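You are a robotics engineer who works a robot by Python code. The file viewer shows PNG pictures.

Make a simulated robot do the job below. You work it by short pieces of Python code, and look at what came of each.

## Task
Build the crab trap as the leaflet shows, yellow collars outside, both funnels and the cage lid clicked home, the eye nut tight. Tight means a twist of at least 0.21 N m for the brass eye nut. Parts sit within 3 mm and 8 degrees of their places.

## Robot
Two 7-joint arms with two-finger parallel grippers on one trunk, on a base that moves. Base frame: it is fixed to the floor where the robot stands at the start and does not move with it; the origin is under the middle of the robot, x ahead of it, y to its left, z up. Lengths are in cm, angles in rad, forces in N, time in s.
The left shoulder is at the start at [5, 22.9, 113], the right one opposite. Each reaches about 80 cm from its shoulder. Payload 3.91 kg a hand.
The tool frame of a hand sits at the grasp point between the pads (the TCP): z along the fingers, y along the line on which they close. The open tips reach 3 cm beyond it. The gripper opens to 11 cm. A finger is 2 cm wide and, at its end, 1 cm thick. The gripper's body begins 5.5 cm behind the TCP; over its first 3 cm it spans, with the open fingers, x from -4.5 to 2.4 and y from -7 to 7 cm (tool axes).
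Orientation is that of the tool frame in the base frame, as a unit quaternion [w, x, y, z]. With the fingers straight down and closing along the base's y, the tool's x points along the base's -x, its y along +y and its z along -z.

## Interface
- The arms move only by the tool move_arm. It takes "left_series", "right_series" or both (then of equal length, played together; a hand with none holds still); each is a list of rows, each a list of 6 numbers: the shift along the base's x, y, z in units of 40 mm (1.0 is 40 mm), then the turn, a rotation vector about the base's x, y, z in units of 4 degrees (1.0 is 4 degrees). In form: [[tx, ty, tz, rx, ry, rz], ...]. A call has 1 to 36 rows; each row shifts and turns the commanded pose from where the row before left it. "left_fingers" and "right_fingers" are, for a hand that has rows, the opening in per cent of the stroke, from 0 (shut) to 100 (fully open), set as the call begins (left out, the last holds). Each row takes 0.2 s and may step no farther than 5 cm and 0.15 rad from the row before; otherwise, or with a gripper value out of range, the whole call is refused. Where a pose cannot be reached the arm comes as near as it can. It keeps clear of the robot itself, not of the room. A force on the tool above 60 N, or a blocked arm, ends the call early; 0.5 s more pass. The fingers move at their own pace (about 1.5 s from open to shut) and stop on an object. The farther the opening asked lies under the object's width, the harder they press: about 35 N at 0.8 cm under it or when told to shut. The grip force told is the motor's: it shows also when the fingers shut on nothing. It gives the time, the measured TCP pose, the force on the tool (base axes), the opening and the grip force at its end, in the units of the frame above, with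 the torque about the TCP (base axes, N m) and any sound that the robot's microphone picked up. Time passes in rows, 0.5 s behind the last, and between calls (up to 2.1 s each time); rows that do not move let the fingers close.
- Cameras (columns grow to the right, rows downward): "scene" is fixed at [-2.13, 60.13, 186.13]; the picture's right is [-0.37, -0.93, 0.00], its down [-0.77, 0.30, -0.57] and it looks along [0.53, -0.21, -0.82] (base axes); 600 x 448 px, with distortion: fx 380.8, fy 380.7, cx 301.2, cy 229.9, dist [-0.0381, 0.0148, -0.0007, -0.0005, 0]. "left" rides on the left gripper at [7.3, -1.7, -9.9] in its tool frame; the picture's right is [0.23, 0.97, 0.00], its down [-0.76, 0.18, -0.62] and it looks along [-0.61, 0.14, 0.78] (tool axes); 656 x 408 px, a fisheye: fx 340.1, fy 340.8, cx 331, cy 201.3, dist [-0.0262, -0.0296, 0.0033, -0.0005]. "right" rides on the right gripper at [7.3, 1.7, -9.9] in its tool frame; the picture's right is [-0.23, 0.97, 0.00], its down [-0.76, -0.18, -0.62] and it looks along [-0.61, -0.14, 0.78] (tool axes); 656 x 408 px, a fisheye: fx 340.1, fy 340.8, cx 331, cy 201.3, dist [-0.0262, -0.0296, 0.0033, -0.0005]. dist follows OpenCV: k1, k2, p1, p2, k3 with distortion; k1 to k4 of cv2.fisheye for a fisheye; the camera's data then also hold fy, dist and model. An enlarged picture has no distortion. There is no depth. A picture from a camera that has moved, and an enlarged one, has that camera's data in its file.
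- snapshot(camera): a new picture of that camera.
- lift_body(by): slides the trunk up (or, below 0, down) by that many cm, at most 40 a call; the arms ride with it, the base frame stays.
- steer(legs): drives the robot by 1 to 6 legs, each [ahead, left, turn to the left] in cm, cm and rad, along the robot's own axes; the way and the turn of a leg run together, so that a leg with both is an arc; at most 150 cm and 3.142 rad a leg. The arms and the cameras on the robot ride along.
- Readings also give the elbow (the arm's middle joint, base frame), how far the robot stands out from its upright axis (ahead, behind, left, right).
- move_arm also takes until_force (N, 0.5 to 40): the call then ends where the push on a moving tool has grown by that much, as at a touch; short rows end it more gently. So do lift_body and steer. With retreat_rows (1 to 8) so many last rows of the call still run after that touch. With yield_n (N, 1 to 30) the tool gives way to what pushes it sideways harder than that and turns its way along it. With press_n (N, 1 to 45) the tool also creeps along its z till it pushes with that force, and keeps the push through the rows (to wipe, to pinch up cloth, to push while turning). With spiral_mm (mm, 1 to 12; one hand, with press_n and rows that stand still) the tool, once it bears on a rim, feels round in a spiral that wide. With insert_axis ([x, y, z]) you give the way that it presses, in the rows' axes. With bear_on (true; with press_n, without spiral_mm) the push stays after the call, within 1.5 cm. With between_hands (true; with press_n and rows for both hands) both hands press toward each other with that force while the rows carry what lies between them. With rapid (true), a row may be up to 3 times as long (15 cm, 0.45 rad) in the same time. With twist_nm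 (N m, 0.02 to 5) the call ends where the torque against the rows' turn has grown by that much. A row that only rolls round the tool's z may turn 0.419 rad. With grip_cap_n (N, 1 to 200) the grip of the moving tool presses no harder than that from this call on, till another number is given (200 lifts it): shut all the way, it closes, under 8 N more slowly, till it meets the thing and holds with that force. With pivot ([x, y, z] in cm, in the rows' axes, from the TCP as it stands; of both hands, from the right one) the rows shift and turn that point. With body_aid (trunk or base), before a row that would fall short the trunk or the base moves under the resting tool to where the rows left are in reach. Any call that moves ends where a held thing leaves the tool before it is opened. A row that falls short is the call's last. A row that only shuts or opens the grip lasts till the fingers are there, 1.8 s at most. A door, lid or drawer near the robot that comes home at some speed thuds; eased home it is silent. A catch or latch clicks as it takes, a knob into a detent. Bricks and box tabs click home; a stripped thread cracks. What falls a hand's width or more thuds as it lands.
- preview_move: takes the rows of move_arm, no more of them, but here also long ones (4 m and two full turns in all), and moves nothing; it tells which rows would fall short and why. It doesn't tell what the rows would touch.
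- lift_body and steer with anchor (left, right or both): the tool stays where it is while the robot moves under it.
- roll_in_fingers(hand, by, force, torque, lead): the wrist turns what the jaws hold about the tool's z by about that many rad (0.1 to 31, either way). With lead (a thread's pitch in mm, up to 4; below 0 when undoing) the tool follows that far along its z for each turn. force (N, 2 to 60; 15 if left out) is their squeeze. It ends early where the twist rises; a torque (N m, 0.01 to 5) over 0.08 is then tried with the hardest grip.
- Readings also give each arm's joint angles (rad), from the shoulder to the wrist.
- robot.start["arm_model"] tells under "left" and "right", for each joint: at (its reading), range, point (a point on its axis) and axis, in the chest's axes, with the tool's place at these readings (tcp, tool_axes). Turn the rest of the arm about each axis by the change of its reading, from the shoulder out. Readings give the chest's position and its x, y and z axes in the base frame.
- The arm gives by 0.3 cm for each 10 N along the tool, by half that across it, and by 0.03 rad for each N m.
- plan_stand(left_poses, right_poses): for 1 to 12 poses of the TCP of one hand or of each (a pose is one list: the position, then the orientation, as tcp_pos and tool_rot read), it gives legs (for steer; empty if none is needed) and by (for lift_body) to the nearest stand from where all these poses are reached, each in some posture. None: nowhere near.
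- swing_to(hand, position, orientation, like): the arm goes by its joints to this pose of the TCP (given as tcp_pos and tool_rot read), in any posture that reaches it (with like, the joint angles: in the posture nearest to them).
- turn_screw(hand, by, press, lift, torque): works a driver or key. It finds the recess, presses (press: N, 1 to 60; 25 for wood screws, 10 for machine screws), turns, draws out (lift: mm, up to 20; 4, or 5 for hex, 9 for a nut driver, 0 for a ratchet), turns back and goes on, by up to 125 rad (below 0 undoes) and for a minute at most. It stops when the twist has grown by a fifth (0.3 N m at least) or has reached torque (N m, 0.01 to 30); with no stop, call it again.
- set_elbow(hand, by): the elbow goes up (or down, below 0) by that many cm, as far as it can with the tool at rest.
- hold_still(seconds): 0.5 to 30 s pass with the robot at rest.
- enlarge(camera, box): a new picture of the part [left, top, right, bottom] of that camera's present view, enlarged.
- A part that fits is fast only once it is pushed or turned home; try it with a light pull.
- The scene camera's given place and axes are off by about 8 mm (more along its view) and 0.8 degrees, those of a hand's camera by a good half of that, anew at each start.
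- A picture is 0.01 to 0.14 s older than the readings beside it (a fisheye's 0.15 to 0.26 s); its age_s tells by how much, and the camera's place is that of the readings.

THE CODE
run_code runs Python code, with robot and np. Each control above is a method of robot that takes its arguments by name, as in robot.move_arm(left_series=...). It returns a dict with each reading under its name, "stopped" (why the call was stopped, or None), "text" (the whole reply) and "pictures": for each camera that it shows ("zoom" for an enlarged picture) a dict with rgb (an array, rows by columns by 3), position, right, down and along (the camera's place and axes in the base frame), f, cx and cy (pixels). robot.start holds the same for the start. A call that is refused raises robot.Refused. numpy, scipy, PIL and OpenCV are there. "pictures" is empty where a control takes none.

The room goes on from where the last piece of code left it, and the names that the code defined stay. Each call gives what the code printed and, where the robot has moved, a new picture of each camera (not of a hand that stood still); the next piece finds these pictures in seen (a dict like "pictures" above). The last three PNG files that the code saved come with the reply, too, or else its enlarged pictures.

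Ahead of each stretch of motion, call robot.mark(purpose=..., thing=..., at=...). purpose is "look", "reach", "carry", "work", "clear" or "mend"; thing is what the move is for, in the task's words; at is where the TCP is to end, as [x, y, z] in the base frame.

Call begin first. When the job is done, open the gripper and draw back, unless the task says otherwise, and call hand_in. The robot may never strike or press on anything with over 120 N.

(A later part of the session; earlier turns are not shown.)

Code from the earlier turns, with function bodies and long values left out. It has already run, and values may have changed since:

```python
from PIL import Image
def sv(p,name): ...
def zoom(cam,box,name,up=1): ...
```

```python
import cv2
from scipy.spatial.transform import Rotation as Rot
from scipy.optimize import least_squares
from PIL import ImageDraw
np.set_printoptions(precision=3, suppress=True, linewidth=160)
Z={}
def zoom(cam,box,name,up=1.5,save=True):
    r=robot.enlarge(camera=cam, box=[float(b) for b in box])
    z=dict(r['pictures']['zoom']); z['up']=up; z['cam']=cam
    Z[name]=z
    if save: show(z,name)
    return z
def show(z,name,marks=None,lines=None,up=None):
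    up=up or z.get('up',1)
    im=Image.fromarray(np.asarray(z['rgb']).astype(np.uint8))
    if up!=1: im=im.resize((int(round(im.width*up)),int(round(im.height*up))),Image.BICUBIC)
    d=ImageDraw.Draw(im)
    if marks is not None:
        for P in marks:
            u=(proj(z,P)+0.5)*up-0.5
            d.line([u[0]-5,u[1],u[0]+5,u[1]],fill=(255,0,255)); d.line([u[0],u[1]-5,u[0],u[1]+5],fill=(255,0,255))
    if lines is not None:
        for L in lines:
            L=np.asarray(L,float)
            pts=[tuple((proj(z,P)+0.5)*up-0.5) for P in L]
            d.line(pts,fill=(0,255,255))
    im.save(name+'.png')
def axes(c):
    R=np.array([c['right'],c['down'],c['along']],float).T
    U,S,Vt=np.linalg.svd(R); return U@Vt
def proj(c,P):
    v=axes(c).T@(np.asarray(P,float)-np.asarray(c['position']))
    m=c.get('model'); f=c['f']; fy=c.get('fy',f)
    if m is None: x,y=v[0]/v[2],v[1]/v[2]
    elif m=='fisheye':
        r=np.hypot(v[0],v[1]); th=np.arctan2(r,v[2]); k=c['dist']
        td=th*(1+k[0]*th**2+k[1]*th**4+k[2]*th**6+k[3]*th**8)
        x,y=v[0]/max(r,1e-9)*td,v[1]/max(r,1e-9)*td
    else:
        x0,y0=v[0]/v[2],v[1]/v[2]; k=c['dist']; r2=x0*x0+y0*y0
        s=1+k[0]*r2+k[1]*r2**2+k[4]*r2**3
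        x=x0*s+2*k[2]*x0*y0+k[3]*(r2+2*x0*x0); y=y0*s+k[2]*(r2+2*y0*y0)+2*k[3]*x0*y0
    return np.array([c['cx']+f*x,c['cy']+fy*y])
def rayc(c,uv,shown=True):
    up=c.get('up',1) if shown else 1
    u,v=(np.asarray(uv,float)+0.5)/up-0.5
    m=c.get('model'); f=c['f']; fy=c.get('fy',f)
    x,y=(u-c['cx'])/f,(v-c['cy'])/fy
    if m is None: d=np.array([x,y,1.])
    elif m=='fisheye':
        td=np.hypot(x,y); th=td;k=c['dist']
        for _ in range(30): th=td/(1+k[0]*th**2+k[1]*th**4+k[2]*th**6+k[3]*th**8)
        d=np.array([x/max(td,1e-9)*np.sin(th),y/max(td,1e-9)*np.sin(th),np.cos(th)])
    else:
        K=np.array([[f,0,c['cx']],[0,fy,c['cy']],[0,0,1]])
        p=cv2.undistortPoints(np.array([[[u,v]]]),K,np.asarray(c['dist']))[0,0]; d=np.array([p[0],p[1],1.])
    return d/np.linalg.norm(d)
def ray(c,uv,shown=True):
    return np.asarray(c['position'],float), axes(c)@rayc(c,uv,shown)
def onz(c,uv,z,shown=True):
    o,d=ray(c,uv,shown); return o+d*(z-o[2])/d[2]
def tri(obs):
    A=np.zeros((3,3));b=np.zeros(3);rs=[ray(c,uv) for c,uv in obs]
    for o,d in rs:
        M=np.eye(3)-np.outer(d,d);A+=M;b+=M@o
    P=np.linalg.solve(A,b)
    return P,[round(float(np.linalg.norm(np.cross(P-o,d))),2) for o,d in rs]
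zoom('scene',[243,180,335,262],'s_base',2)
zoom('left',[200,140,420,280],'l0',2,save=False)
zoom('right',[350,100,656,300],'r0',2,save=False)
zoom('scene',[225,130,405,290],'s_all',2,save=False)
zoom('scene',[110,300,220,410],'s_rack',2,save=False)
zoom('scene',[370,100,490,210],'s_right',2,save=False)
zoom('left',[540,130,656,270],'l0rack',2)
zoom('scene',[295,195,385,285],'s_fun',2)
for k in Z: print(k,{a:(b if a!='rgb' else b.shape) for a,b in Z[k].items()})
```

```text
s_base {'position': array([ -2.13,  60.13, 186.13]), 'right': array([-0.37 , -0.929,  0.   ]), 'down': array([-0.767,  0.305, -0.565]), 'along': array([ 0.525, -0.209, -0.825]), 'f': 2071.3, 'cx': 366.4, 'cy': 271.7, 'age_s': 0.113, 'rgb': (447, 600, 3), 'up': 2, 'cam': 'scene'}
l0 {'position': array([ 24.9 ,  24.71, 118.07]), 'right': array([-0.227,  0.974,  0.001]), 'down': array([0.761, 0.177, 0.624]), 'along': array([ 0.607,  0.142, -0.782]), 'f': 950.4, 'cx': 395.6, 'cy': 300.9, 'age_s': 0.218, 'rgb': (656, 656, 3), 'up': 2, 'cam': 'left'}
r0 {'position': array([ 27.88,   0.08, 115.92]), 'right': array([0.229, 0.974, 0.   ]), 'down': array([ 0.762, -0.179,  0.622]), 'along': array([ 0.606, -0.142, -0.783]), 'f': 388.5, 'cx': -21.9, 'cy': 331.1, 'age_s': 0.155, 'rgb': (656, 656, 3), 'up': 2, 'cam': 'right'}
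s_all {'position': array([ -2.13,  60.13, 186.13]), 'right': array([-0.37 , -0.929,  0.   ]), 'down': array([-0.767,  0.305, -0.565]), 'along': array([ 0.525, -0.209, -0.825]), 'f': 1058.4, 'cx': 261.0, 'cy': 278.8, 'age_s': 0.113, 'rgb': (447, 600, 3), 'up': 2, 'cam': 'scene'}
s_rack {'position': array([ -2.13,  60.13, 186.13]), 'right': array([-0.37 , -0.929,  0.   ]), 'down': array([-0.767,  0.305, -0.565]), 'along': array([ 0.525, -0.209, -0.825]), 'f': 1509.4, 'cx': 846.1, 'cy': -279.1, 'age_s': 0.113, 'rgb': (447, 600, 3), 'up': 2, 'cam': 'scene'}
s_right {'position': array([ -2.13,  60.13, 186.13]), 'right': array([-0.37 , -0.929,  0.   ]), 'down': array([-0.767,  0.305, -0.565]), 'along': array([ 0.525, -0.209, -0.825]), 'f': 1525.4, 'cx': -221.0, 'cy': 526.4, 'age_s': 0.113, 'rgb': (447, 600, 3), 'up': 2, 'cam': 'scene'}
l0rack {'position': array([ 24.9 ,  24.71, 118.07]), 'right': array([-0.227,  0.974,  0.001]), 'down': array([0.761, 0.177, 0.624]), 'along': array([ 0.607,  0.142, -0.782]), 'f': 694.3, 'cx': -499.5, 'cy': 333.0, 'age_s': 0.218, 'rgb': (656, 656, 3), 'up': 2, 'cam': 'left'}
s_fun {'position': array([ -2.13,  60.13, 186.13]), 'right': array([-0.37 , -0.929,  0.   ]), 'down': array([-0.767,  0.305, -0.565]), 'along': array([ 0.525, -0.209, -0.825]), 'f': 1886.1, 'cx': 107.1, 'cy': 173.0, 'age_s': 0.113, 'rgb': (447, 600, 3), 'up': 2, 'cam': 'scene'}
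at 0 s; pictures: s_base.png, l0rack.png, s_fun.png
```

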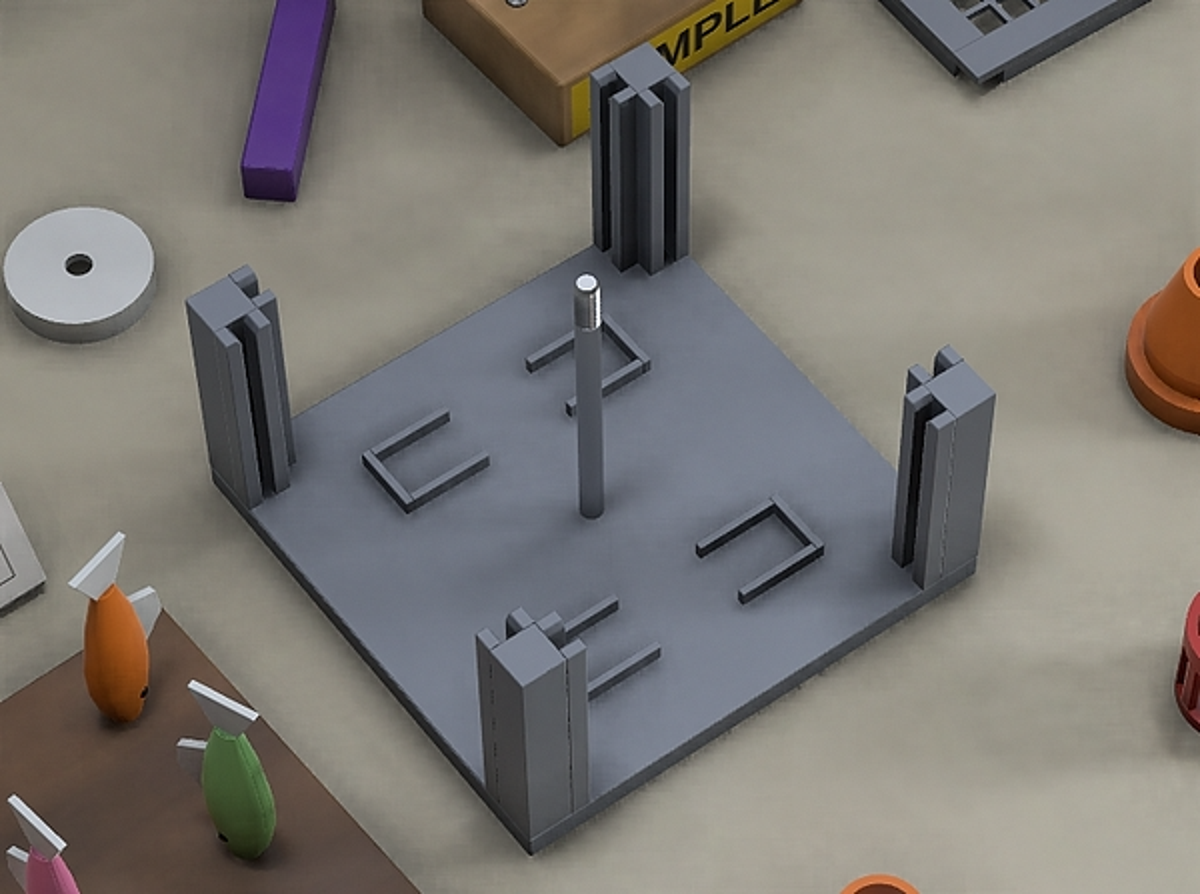

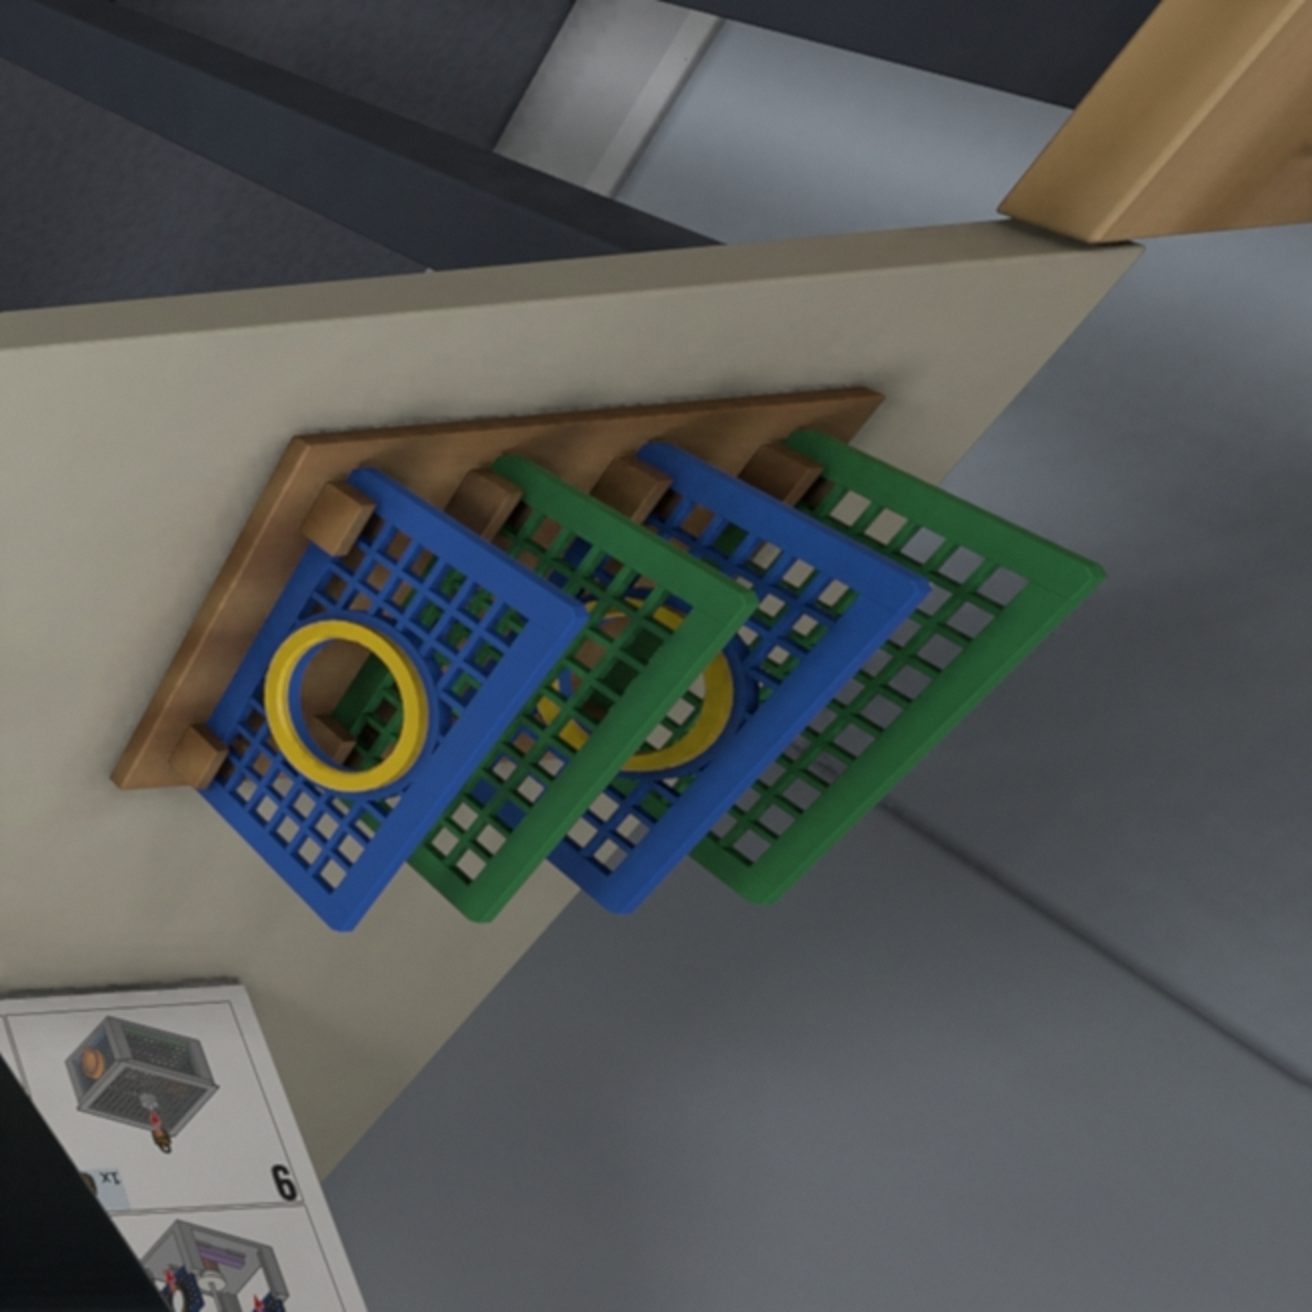

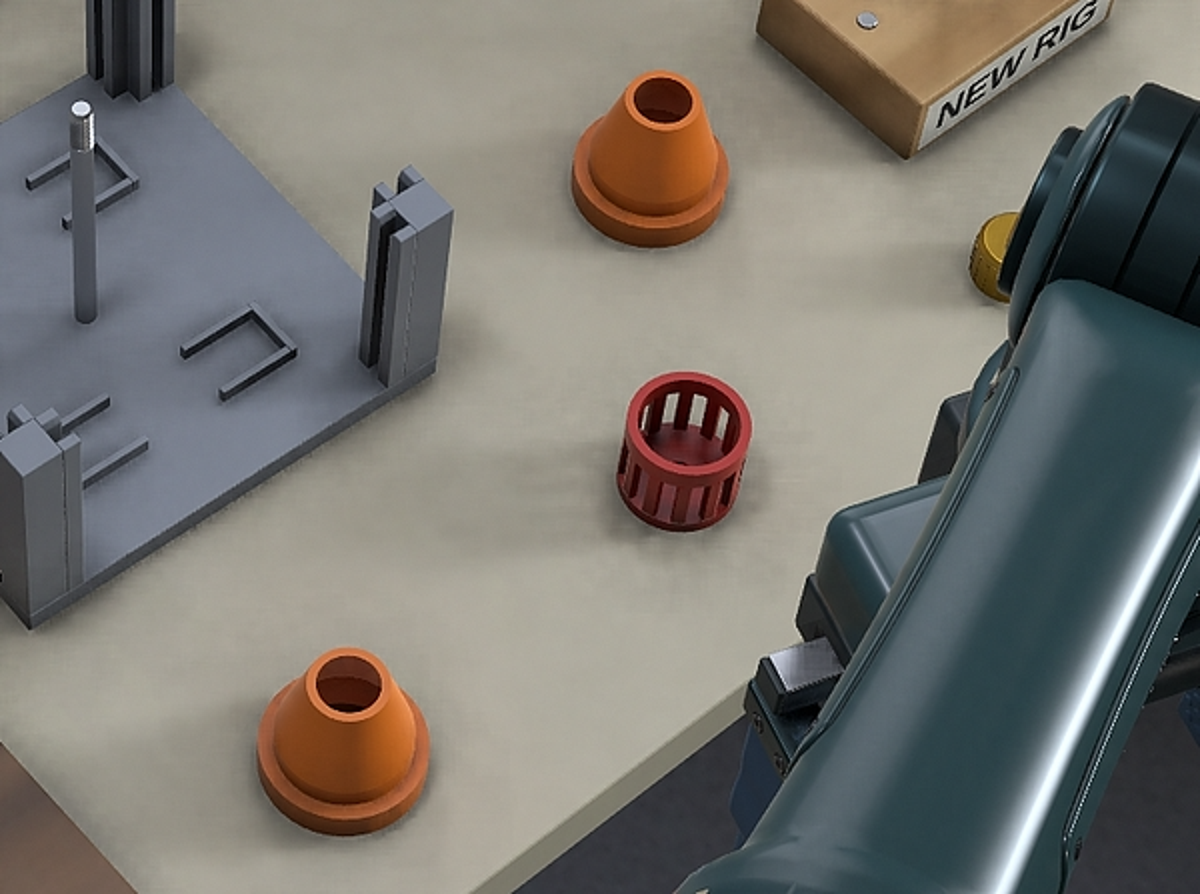

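```python
pts={
'funA_top':[('s_fun',(349,684)),('l0',(886,609)),('r0',(762,492))],
'cup_top':[('s_fun',(688,423)),('l0',(277,653))],
'base_nl':[('s_base',(531,853)),('l0',(1068,762)),('r0',(789,554))],
'base_nr':[('s_base',(975,571)),('l0',(491,789))],
'rod':[('s_base',(587,282)),('r0',(776,855))],
'post_nl':[('s_base',(525,686)),('r0',(952,653))],
'rack_c':[('s_rack',(934,467)),('l0rack',(301,441))],
'rack_c2':[('s_rack',(467,810)),('l0rack',(884,397))],
'rack_c3':[('s_rack',(708,131)),('l0rack',(120,787))],
'b1far':[('s_rack',(609,93)),('l0rack',(343,931))],
'g2far':[('s_rack',(231,341)),('l0rack',(766,905))],
'g2near':[('s_rack',(420,686)),('l0rack',(1103,573))],
'brd':[('s_all',(484,877)),('l0',(1208,471)),('r0',(903,361))],
}
for k,o in pts.items():
    print(k,*tri([(Z[a],b) for a,b in o]))
print(tri([(Z['l0'],(886,609)),(Z['r0'],(762,492))]))
print(tri([(Z['l0'],(1068,762)),(Z['r0'],(789,554))]))
```

```text
funA_top [52.362 33.903 81.381] [1.35, 0.62, 0.74]
cup_top [55.544 20.05  83.145] [0.84, 0.84]
base_nl [60.705 41.862 76.454] [1.25, 0.5, 0.76]
base_nr [63.247 25.571 78.667] [0.85, 0.85]
rod [70.888 35.691 89.052] [0.75, 0.75]
post_nl [60.402 41.771 85.841] [0.95, 0.95]
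rack_c [37.446 74.141 75.298] [0.54, 0.54]
rack_c2 [31.666 91.478 75.776] [0.31, 0.31]
rack_c3 [52.703 79.    76.024] [0.44, 0.44]
b1far [51.046 80.458 84.858] [0.44, 0.44]
g2far [46.686 93.965 84.873] [0.27, 0.27]
g2near [33.22  89.783 84.584] [0.28, 0.28]
brd [49.452 42.156 76.781] [1.45, 0.71, 0.8]
(array([52.798, 33.604, 81.872]), [0.09, 0.09])
(array([61.201, 41.662, 76.783]), [0.14, 0.14])
at 0 s; pictures: none, as the robot has not moved
```

```python
zoom('right',[340,190,500,290],'r0b',2)
zoom('left',[0,170,130,300],'l0b',2)
zoom('scene',[260,115,370,200],'s_lid',2)
```

```text
at 0 s; pictures: r0b.png, l0b.png, s_lid.png
```

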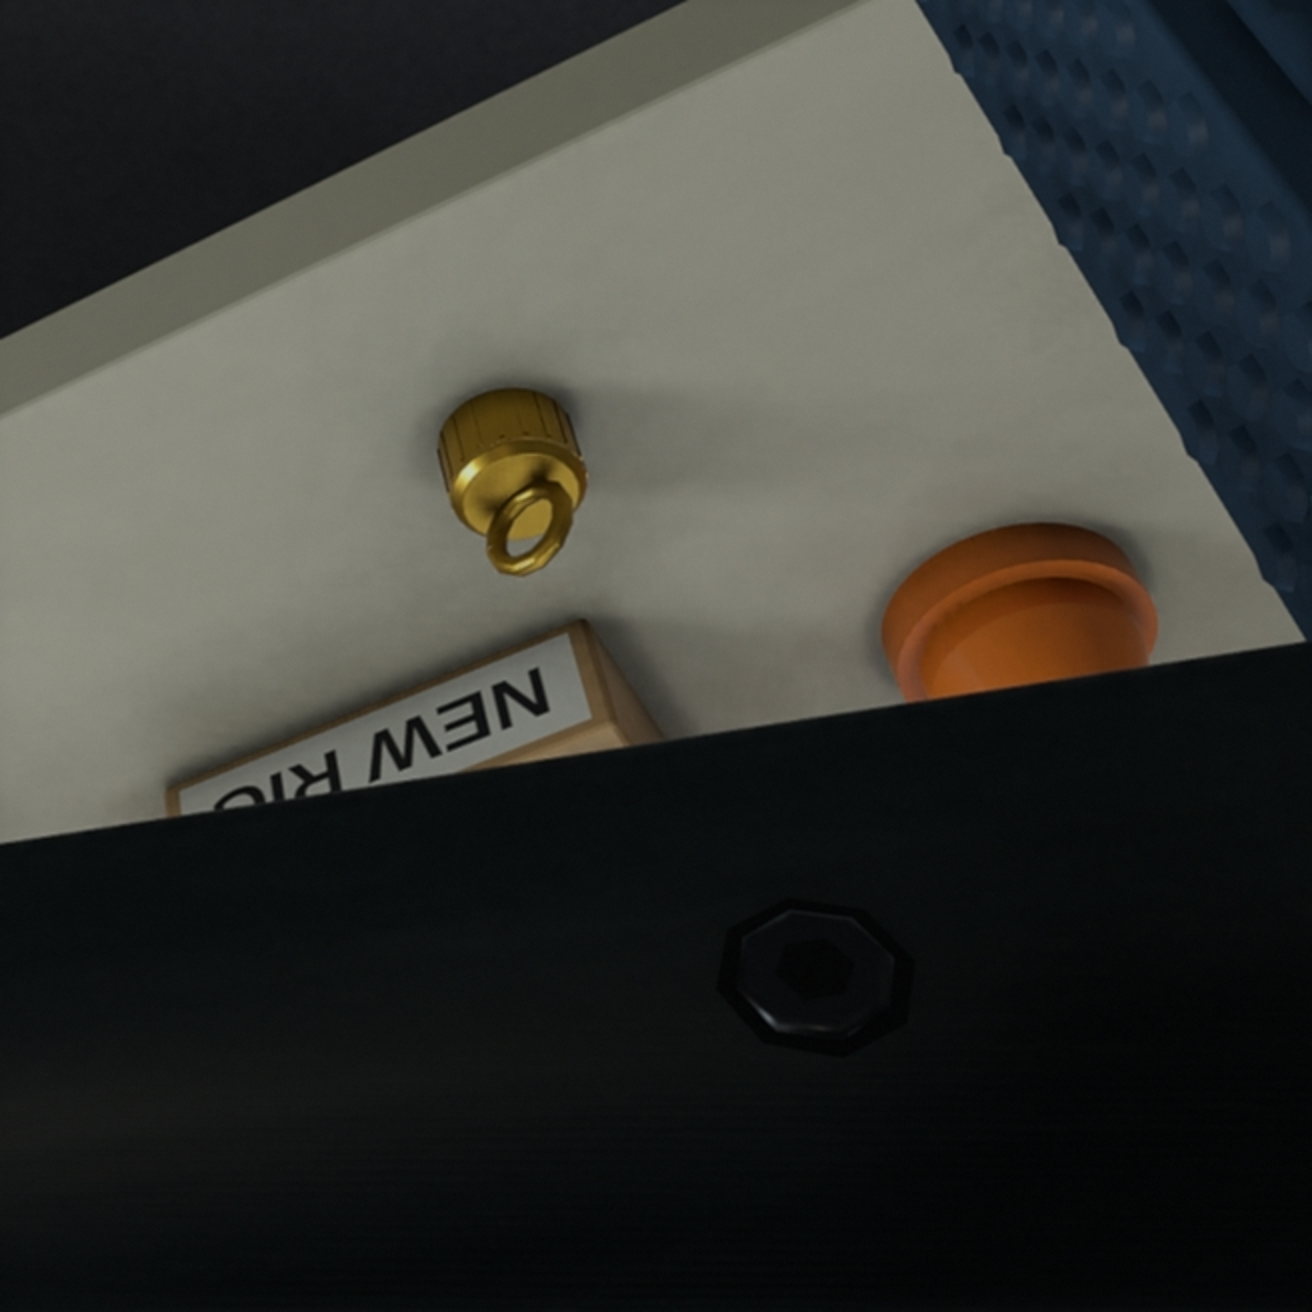

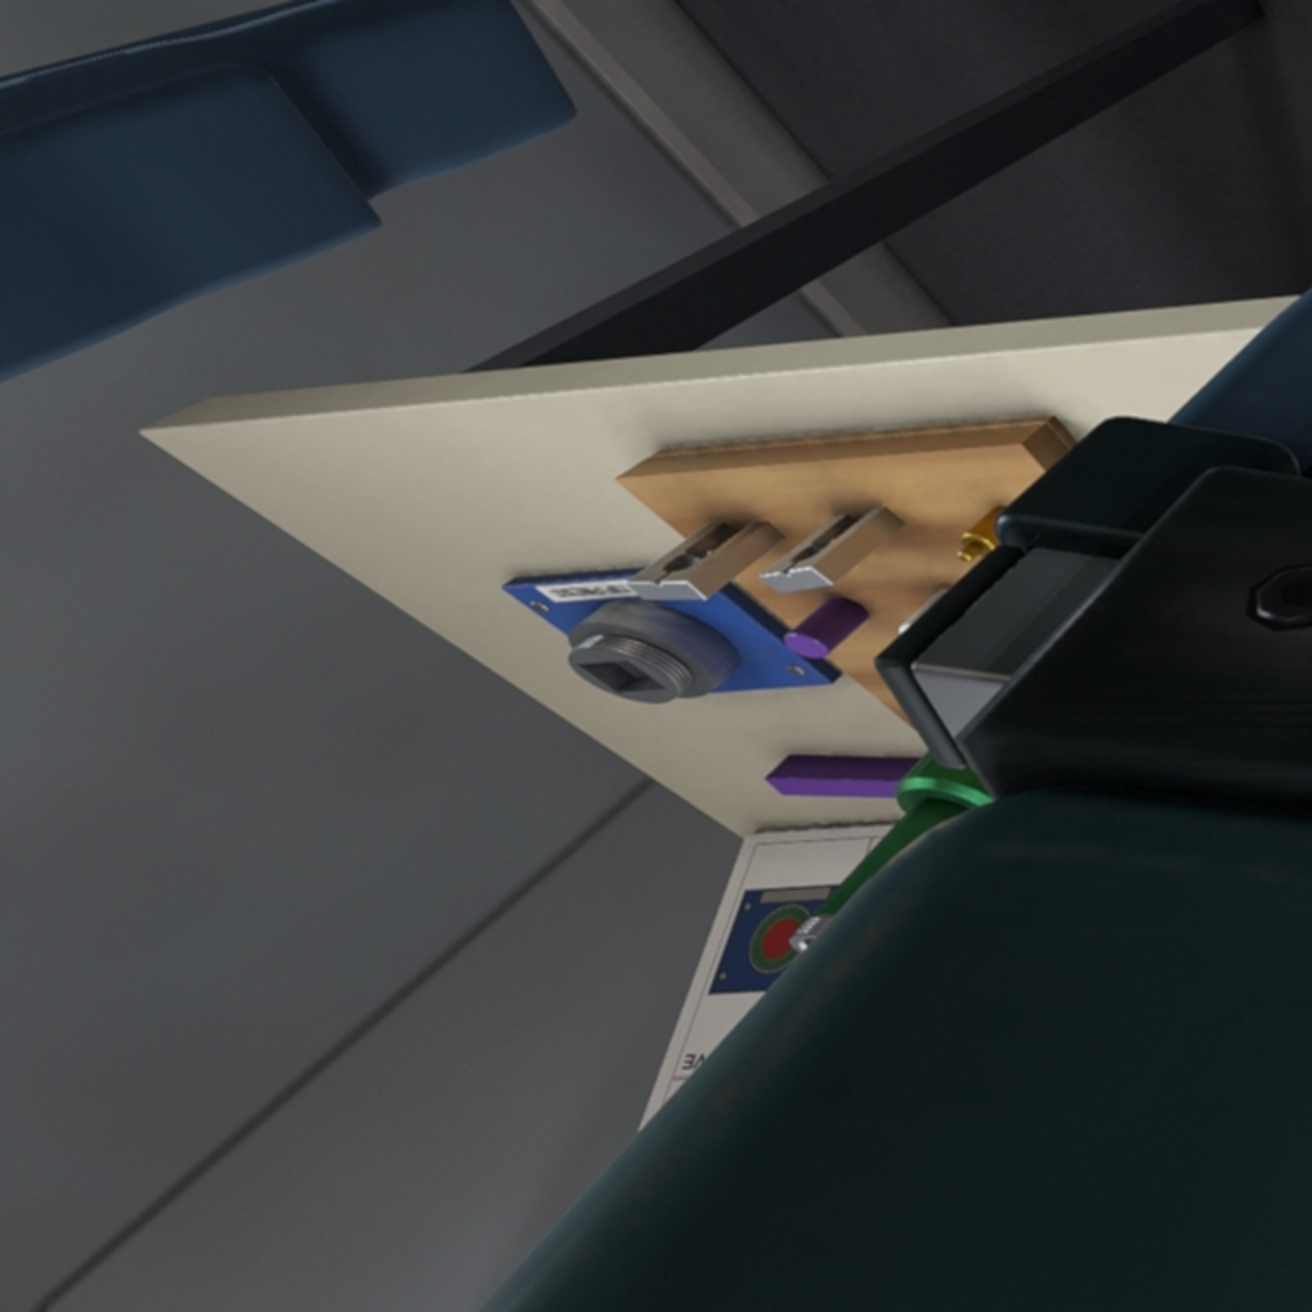

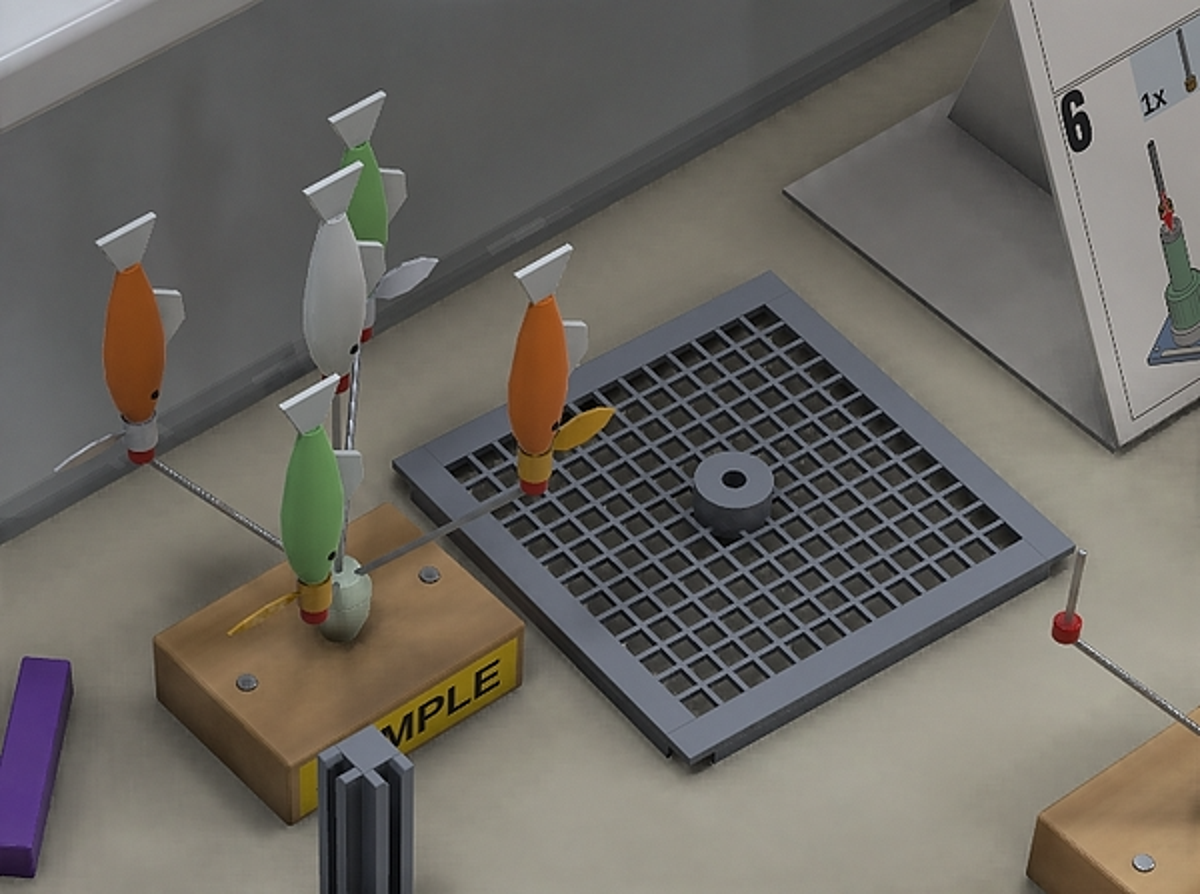

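```python
CORR={'scene':np.zeros(6),'left':np.zeros(6),'right':np.zeros(6)}
def axes0(c):
    if '_R' not in c:
        R=np.array([c['right'],c['down'],c['along']],float).T
        U,S,Vt=np.linalg.svd(R); c['_R']=U@Vt
    return c['_R']
def campose(c,corr=None,dv=None):
    k=(corr or CORR)[c['cam']]; R0=axes0(c)
    if dv is None: dv=DV.get(c.get('view'))
    if dv is not None: k=k+dv
    return np.asarray(c['position'],float)+R0@k[3:], R0@Rot.from_rotvec(k[:3]).as_matrix()
DV={}
def projv(c,v):
    m=c.get('model'); f=c['f']; fy=c.get('fy',f)
    if m is None: x,y=v[0]/v[2],v[1]/v[2]
    elif m=='fisheye':
        r=np.hypot(v[0],v[1]); th=np.arctan2(r,v[2]); k=c['dist']
        td=th*(1+k[0]*th**2+k[1]*th**4+k[2]*th**6+k[3]*th**8)
        x,y=v[0]/max(r,1e-9)*td,v[1]/max(r,1e-9)*td
    else:
        x0,y0=v[0]/v[2],v[1]/v[2]; k=c['dist']; r2=x0*x0+y0*y0
        s=1+k[0]*r2+k[1]*r2**2+k[4]*r2**3
        x=x0*s+2*k[2]*x0*y0+k[3]*(r2+2*x0*x0); y=y0*s+k[2]*(r2+2*y0*y0)+2*k[3]*x0*y0
    return np.array([c['cx']+f*x,c['cy']+fy*y])
def proj(c,P):
    o,R=campose(c); return projv(c,R.T@(np.asarray(P,float)-o))
def ray(c,uv,shown=True):
    o,R=campose(c); return o,R@rayc(c,uv,shown)
for k in Z:
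    Z[k]['view']=None if Z[k]['cam']=='scene' else Z[k]['cam']+'0'
def Rz(a): return np.array([[np.cos(a),-np.sin(a),0],[np.sin(a),np.cos(a),0],[0,0,1.]])
PAR=dict(zt=76.,bx=70.,by=35.,byaw=0.2,a=8.5,b=8.5,t=0.6,h=9.,w=1.4,hr=12.)
def B(p,u,v,z): return np.array([p['bx'],p['by'],p['zt']])+Rz(p['byaw'])@np.array([u,v,z])
MODEL={}
for nm,su,sv_ in [('nl',-1,1),('nr',-1,-1),('fl',1,1),('fr',1,-1)]:
    MODEL['base_'+nm]=lambda p,su=su,s=sv_:B(p,su*p['a'],s*p['b'],0)
    MODEL['post_'+nm]=lambda p,su=su,s=sv_:B(p,su*p['a'],s*p['b'],p['h'])
    MODEL['posti_'+nm]=lambda p,su=su,s=sv_:B(p,su*(p['a']-p['w']),s*(p['b']-p['w']),p['h'])
MODEL['rod']=lambda p:B(p,0,0,p['hr'])
OBS={
'funA_top':[('s_fun',(349,684)),('l0',(886,609)),('r0',(762,492))],
'cup_top':[('s_fun',(688,423)),('l0',(277,653))],
'base_nl':[('s_base',(531,853)),('l0',(1068,762)),('r0',(789,554))],
'base_nr':[('s_base',(975,571)),('l0',(491,789))],
'base_fl':[('s_base',(214,481))],
'rod':[('s_base',(587,282)),('r0',(776,855))],
'post_nl':[('s_base',(525,686)),('r0',(952,653))],
'post_nr':[('s_base',(996,394))],
'post_fl':[('s_base',(186,301))],
'post_fr':[('s_base',(648,43))],
'posti_nl':[('s_base',(535,625))],
'posti_fr':[('s_base',(639,93))],
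'rack_c':[('s_rack',(934,467)),('l0rack',(301,441))],
'rack_c2':[('s_rack',(467,810)),('l0rack',(884,397))],
'rack_c3':[('s_rack',(708,131)),('l0rack',(112,777))],
'b1far':[('s_rack',(609,93)),('l0rack',(343,931))],
'g2far':[('s_rack',(231,341)),('l0rack',(766,905))],
'g2near':[('s_rack',(420,686)),('l0rack',(1103,573))],
'brd':[('s_all',(484,877)),('l0',(1208,471)),('r0',(903,361))],
'T_tabR':[('s_right',(1128,453)),('l0b',(139,432))],
'ebrd1':[('s_right',(803,595)),('l0b',(617,478))],
'ebrd2':[('s_right',(529,795)),('l0b',(1023,462))],
'escrew1':[('s_right',(832,392)),('l0b',(538,606))],
'escrew2':[('s_right',(625,406)),('l0b',(795,670))],
'bar2_c':[('s_right',(590,229)),('l0b',(765,778))],
'T_rig':[('s_fun',(906,159)),('r0b',(584,619))],
'T_tabL':[('l0rack',(1143,248))],
}
del OBS['T_tabL']
FREE={}
def bundle(verbose=True,fixed=()):
    names=[k for k in OBS if k not in MODEL]
    for k in names:
        if k not in FREE: FREE[k]=tri([(Z[a],b) for a,b in OBS[k]])[0] if len(OBS[k])>1 else onz(Z[OBS[k][0][0]],OBS[k][0][1],PAR['zt'])
    pk=list(PAR); cams=list(CORR)
    views=sorted({Z[a]['view'] for o in OBS.values() for a,b in o if Z[a].get('view')})
    x0=np.concatenate([[PAR[k] for k in pk]]+[CORR[c] for c in cams]+[DV.get(v,np.zeros(6)) for v in views]+[FREE[k] for k in names])
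    rays={(k,i):rayc(Z[o[0]],o[1]) for k in OBS for i,o in enumerate(OBS[k])}
    def unpack(x):
        p=dict(zip(pk,x)); i=len(pk)
        co={c:x[i+6*j:i+6*j+6] for j,c in enumerate(cams)}; i+=6*len(cams)
        dv={c:x[i+6*j:i+6*j+6] for j,c in enumerate(views)}; i+=6*len(views)
        fr={k:x[i+3*j:i+3*j+3] for j,k in enumerate(names)}
        return p,co,dv,fr
    def res(x,det=False):
        p,co,dv,fr=unpack(x); r=[]; D=[]; cp={}
        for k,ob in OBS.items():
            P=MODEL[k](p) if k in MODEL else fr[k]
            for i,(a,b) in enumerate(ob):
                c=Z[a]; key=(c['cam'],c.get('view'))
                if key not in cp: cp[key]=campose(c,co,dv.get(c.get('view'),np.zeros(6)))
                o,R=cp[key]; v=R.T@(P-o); n=np.linalg.norm(v); d=rays[(k,i)]
                e=(v/n-d)*n
                sig=np.hypot(0.025,n*1.5/(c['f']*c['up'])*d[2]**2)
                r+=list(e/sig); D.append((k,a,np.linalg.norm(e),np.linalg.norm(e)/sig))
            if k.startswith('T_'): r.append((P[2]-p['zt'])/0.04)
        for c in cams:
            s=(0.014,0.9) if c=='scene' else (0.007,0.35)
            r+=list(co[c][:3]/s[0])+list(co[c][3:]/s[1])
        for v in views: r+=list(dv[v][:3]/0.0015)+list(dv[v][3:]/0.07)
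        for f in EXTRA: r+=list(np.atleast_1d(f(p,fr,co)))
        return D if det else np.array(r)
    s=least_squares(res,x0,loss='soft_l1',f_scale=2.,x_scale='jac')
    p,co,dv,fr=unpack(s.x); PAR.update(p); CORR.update(co); DV.update(dv); FREE.update(fr)
    cov=np.linalg.pinv(s.jac.T@s.jac); sd=np.sqrt(np.diag(cov))
    if verbose:
        print('cost',round(s.cost,1),{k:(round(float(PAR[k]),3),round(float(sd[i]),3)) for i,k in enumerate(pk)})
        for j,c in enumerate(cams): print(c,CORR[c],sd[len(pk)+6*j:len(pk)+6*j+6])
        print([(k,a,round(float(e),2)) for k,a,e,n in res(s.x,True) if n>2])
EXTRA=[lambda p,fr,co:[(fr['rack_c'][2]-fr['rack_c2'][2])/0.03,(fr['rack_c'][2]-fr['rack_c3'][2])/0.03,(fr['ebrd1'][2]-fr['ebrd2'][2])/0.03,(p['t']-0.6)/1]]
bundle()
for k,v in FREE.items(): print(k,v)
```

```text
cost 72.7 {'zt': (77.005, 0.68), 'bx': (72.385, 0.694), 'by': (35.902, 0.447), 'byaw': (0.295, 0.006), 'a': (8.735, 0.12), 'b': (8.73, 0.118), 't': (0.6, 1.0), 'h': (9.309, 0.137), 'w': (1.447, 0.043), 'hr': (12.316, 0.181)}
scene [ 0.018  0.004 -0.026 -0.965 -0.015  1.386] [0.003 0.004 0.005 0.565 0.464 1.047]
left [-0.009 -0.005 -0.002  0.253 -0.037 -0.056] [0.005 0.004 0.004 0.31  0.281 0.27 ]
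right [-0.003  0.003  0.001 -0.329  0.111 -0.06 ] [0.005 0.006 0.004 0.342 0.292 0.279]
[('rack_c2', 'l0rack', 0.08), ('rack_c3', 'l0rack', 0.26), ('brd', 's_all', 0.18), ('ebrd2', 's_right', 0.36), ('ebrd2', 'l0b', 0.31), ('bar2_c', 's_right', 0.91), ('bar2_c', 'l0b', 0.16)]
funA_top [53.284 33.778 81.766]
cup_top [59.612 18.919 80.262]
rack_c [37.872 72.565 76.967]
rack_c2 [32.135 89.474 76.998]
rack_c3 [52.977 77.786 76.951]
b1far [51.226 79.402 85.796]
g2far [46.734 92.412 85.78 ]
g2near [33.572 88.003 85.564]
brd [50.087 41.732 77.633]
T_tabR [ 78.205 -56.924  77.007]
ebrd1 [ 73.402 -33.038  79.445]
ebrd2 [ 67.469 -14.288  79.454]
escrew1 [ 86.23  -44.05   78.111]
escrew2 [ 88.841 -33.269  78.2  ]
bar2_c [101.41  -40.203  77.885]
T_rig [69.464  5.165 77.011]
at 0 s; pictures: none, as the robot has not moved
```

```python
del OBS['bar2_c']; del OBS['ebrd2']; EXTRA=[lambda p,fr,co:[(fr['rack_c'][2]-fr['rack_c2'][2])/0.03,(fr['rack_c'][2]-fr['rack_c3'][2])/0.03,(p['t']-0.6)/1]]
OBS['rack_c3']=[('s_rack',(708,131)),('l0rack',(120,787))]
bundle()
zt=PAR['zt']
S=dict(robot.start['pictures']['scene']); S['cam']='scene'; S['up']=1; Z['s0']=S
c1=onz(S,(137,428),zt); c2=FREE['T_tabR']; c3=onz(S,(59,279),zt); print(c1,c2,c3)
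th=np.arctan2(-(c1-c2)[0],(c1-c2)[1]); print('table yaw',th)
def T(P): return Rz(-th)@np.asarray(P,float)
def W(u,v,z): return Rz(th)@np.array([u,v,z],float)
print('corners',T(c1),T(c2),T(c3))
def P_(a,uv,h=0): return T(onz(Z[a],uv,zt+h))
print('base',T(B(PAR,0,0,0)))
print('bar1',P_('s_all',(291,266),1.3),P_('s_all',(318,268),1.3),P_('s_all',(272,367),1.3),P_('s_all',(299,369),1.3),P_('s_all',(298,383),0),P_('s_all',(274,381),0))
print('bar2',P_('s_right',(590,229),1.3),P_('s_right',(610,247),1.3),P_('s_right',(604,268),0),P_('s_right',(487,322),0))
print('cap',P_('s_base',(79,264),1.2))
print('funA',P_('s_fun',(349,684),4.7),'funB',P_('s_fun',(663,100),4.7),'cup',P_('s_fun',(688,423),3.3))
print('nut',P_('r0b',(515,490),1.8))
print('lid',P_('s_lid',(734,479),2.6),[P_('s_lid',p,1.0) for p in [(392,461),(770,270),(1075,545),(692,757)]])
print('sample',[P_('s_lid',p,3) for p in [(154,638),(388,503),(524,627),(291,766)]])
print('newrig',[P_('s_all',p,3) for p in [(831,356),(953,281),(1033,343),(917,423)]])
print('fishboard',[P_('s0',p,0.6) for p in [(245,322),(294,287),(258,242),(201,263)]])
print('ear leaflet',P_('s_right',(66,472)),P_('s_right',(603,137)),P_('s_lid',(783,192)))
print('crab leaflet',P_('s0',(125,304)),P_('s0',(239,234)))
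print('green tube',P_('s_right',(432,400),2.5))
for k in ['rack_c','rack_c2','rack_c3','b1far','g2far','g2near','ebrd1']: print(k,T(FREE[k]))
print('robot', T([0,0,0]))
```

```text
cost 19.2 {'zt': (76.521, 0.644), 'bx': (72.359, 0.651), 'by': (36.013, 0.428), 'byaw': (0.295, 0.006), 'a': (8.774, 0.111), 'b': (8.769, 0.109), 't': (0.6, 1.0), 'h': (9.396, 0.128), 'w': (1.477, 0.042), 'hr': (12.4, 0.172)}
scene [ 0.013  0.002 -0.026 -0.823 -0.255  1.072] [0.003 0.004 0.005 0.541 0.456 0.959]
left [-0.001 -0.003 -0.002  0.232  0.079 -0.068] [0.004 0.004 0.004 0.303 0.279 0.27 ]
right [ 0.001  0.001 -0.    -0.334 -0.041 -0.021] [0.005 0.005 0.004 0.339 0.287 0.278]
[('rack_c', 'l0rack', 0.09), ('brd', 's_all', 0.18)]
[26.083 93.546 76.521] [ 78.095 -56.984  76.524] [ 78.435 111.804  76.521]
table yaw 0.33268595124472156
corners [55.203 79.899 76.521] [ 55.203 -79.364  76.524] [110.647  80.058  76.521]
base [80.152 10.407 76.521]
bar1 [104.959   4.666  77.821] [103.652   3.332  77.821] [98.404 10.977 77.821] [97.147  9.688 77.821] [97.15   9.88  76.521] [98.291 11.022 76.521]
bar2 [ 82.976 -69.733  77.821] [ 81.362 -69.428  77.821] [ 81.224 -69.36   76.521] [ 82.349 -61.081  76.521]
cap [98.564 17.569 77.721]
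funA [61.438 14.548 81.221] funB [72.489 -9.705 81.221] cup [62.48  -1.589 79.821]
nut [ 61.18  -17.14   78.321]
lid [ 94.526 -20.912  79.121] [array([104.553, -12.517,  77.521]), array([103.481, -31.034,  77.521]), array([ 85.025, -29.82 ,  77.521]), array([ 86.119, -11.49 ,  77.521])]
sample [array([101.332,   1.179,  79.521]), array([101.348,  -9.715,  79.521]), array([93.386, -9.61 , 79.521]), array([93.418,  1.118, 79.521])]
newrig [array([ 74.926, -17.449,  79.521]), array([ 74.516, -28.594,  79.521]), array([ 67.326, -28.714,  79.521]), array([ 67.392, -17.803,  79.521])]
fishboard [array([61.098, 41.958, 77.121]), array([60.896, 23.391, 77.121]), array([81.765, 22.232, 77.121]), array([86.795, 41.544, 77.121])]
ear leaflet [ 88.34  -35.604  76.521] [ 88.332 -77.991  76.521] [107.404 -35.419  76.521]
crab leaflet [89.267 67.239 76.521] [88.935 25.203 76.521]
green tube [ 78.799 -51.658  79.021]
rack_c [59.275 56.504 76.859]
rack_c2 [59.394 74.462 76.88 ]
rack_c3 [75.368 56.629 76.864]
b1far [74.328 58.648 85.495]
g2far [74.324 72.49  85.516]
g2near [60.348 72.587 85.428]
ebrd1 [ 58.71  -55.84   78.568]
robot [0. 0. 0.]
at 0 s; pictures: none, as the robot has not moved
```

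```python
zoom('scene',[230,0,460,170],'s_sill',2)
zoom('scene',[300,150,600,448],'s_rob',2)
zoom('scene',[40,300,240,448],'s_left',2)
```

```text
at 0 s; pictures: s_sill.png, s_rob.png, s_left.png
```

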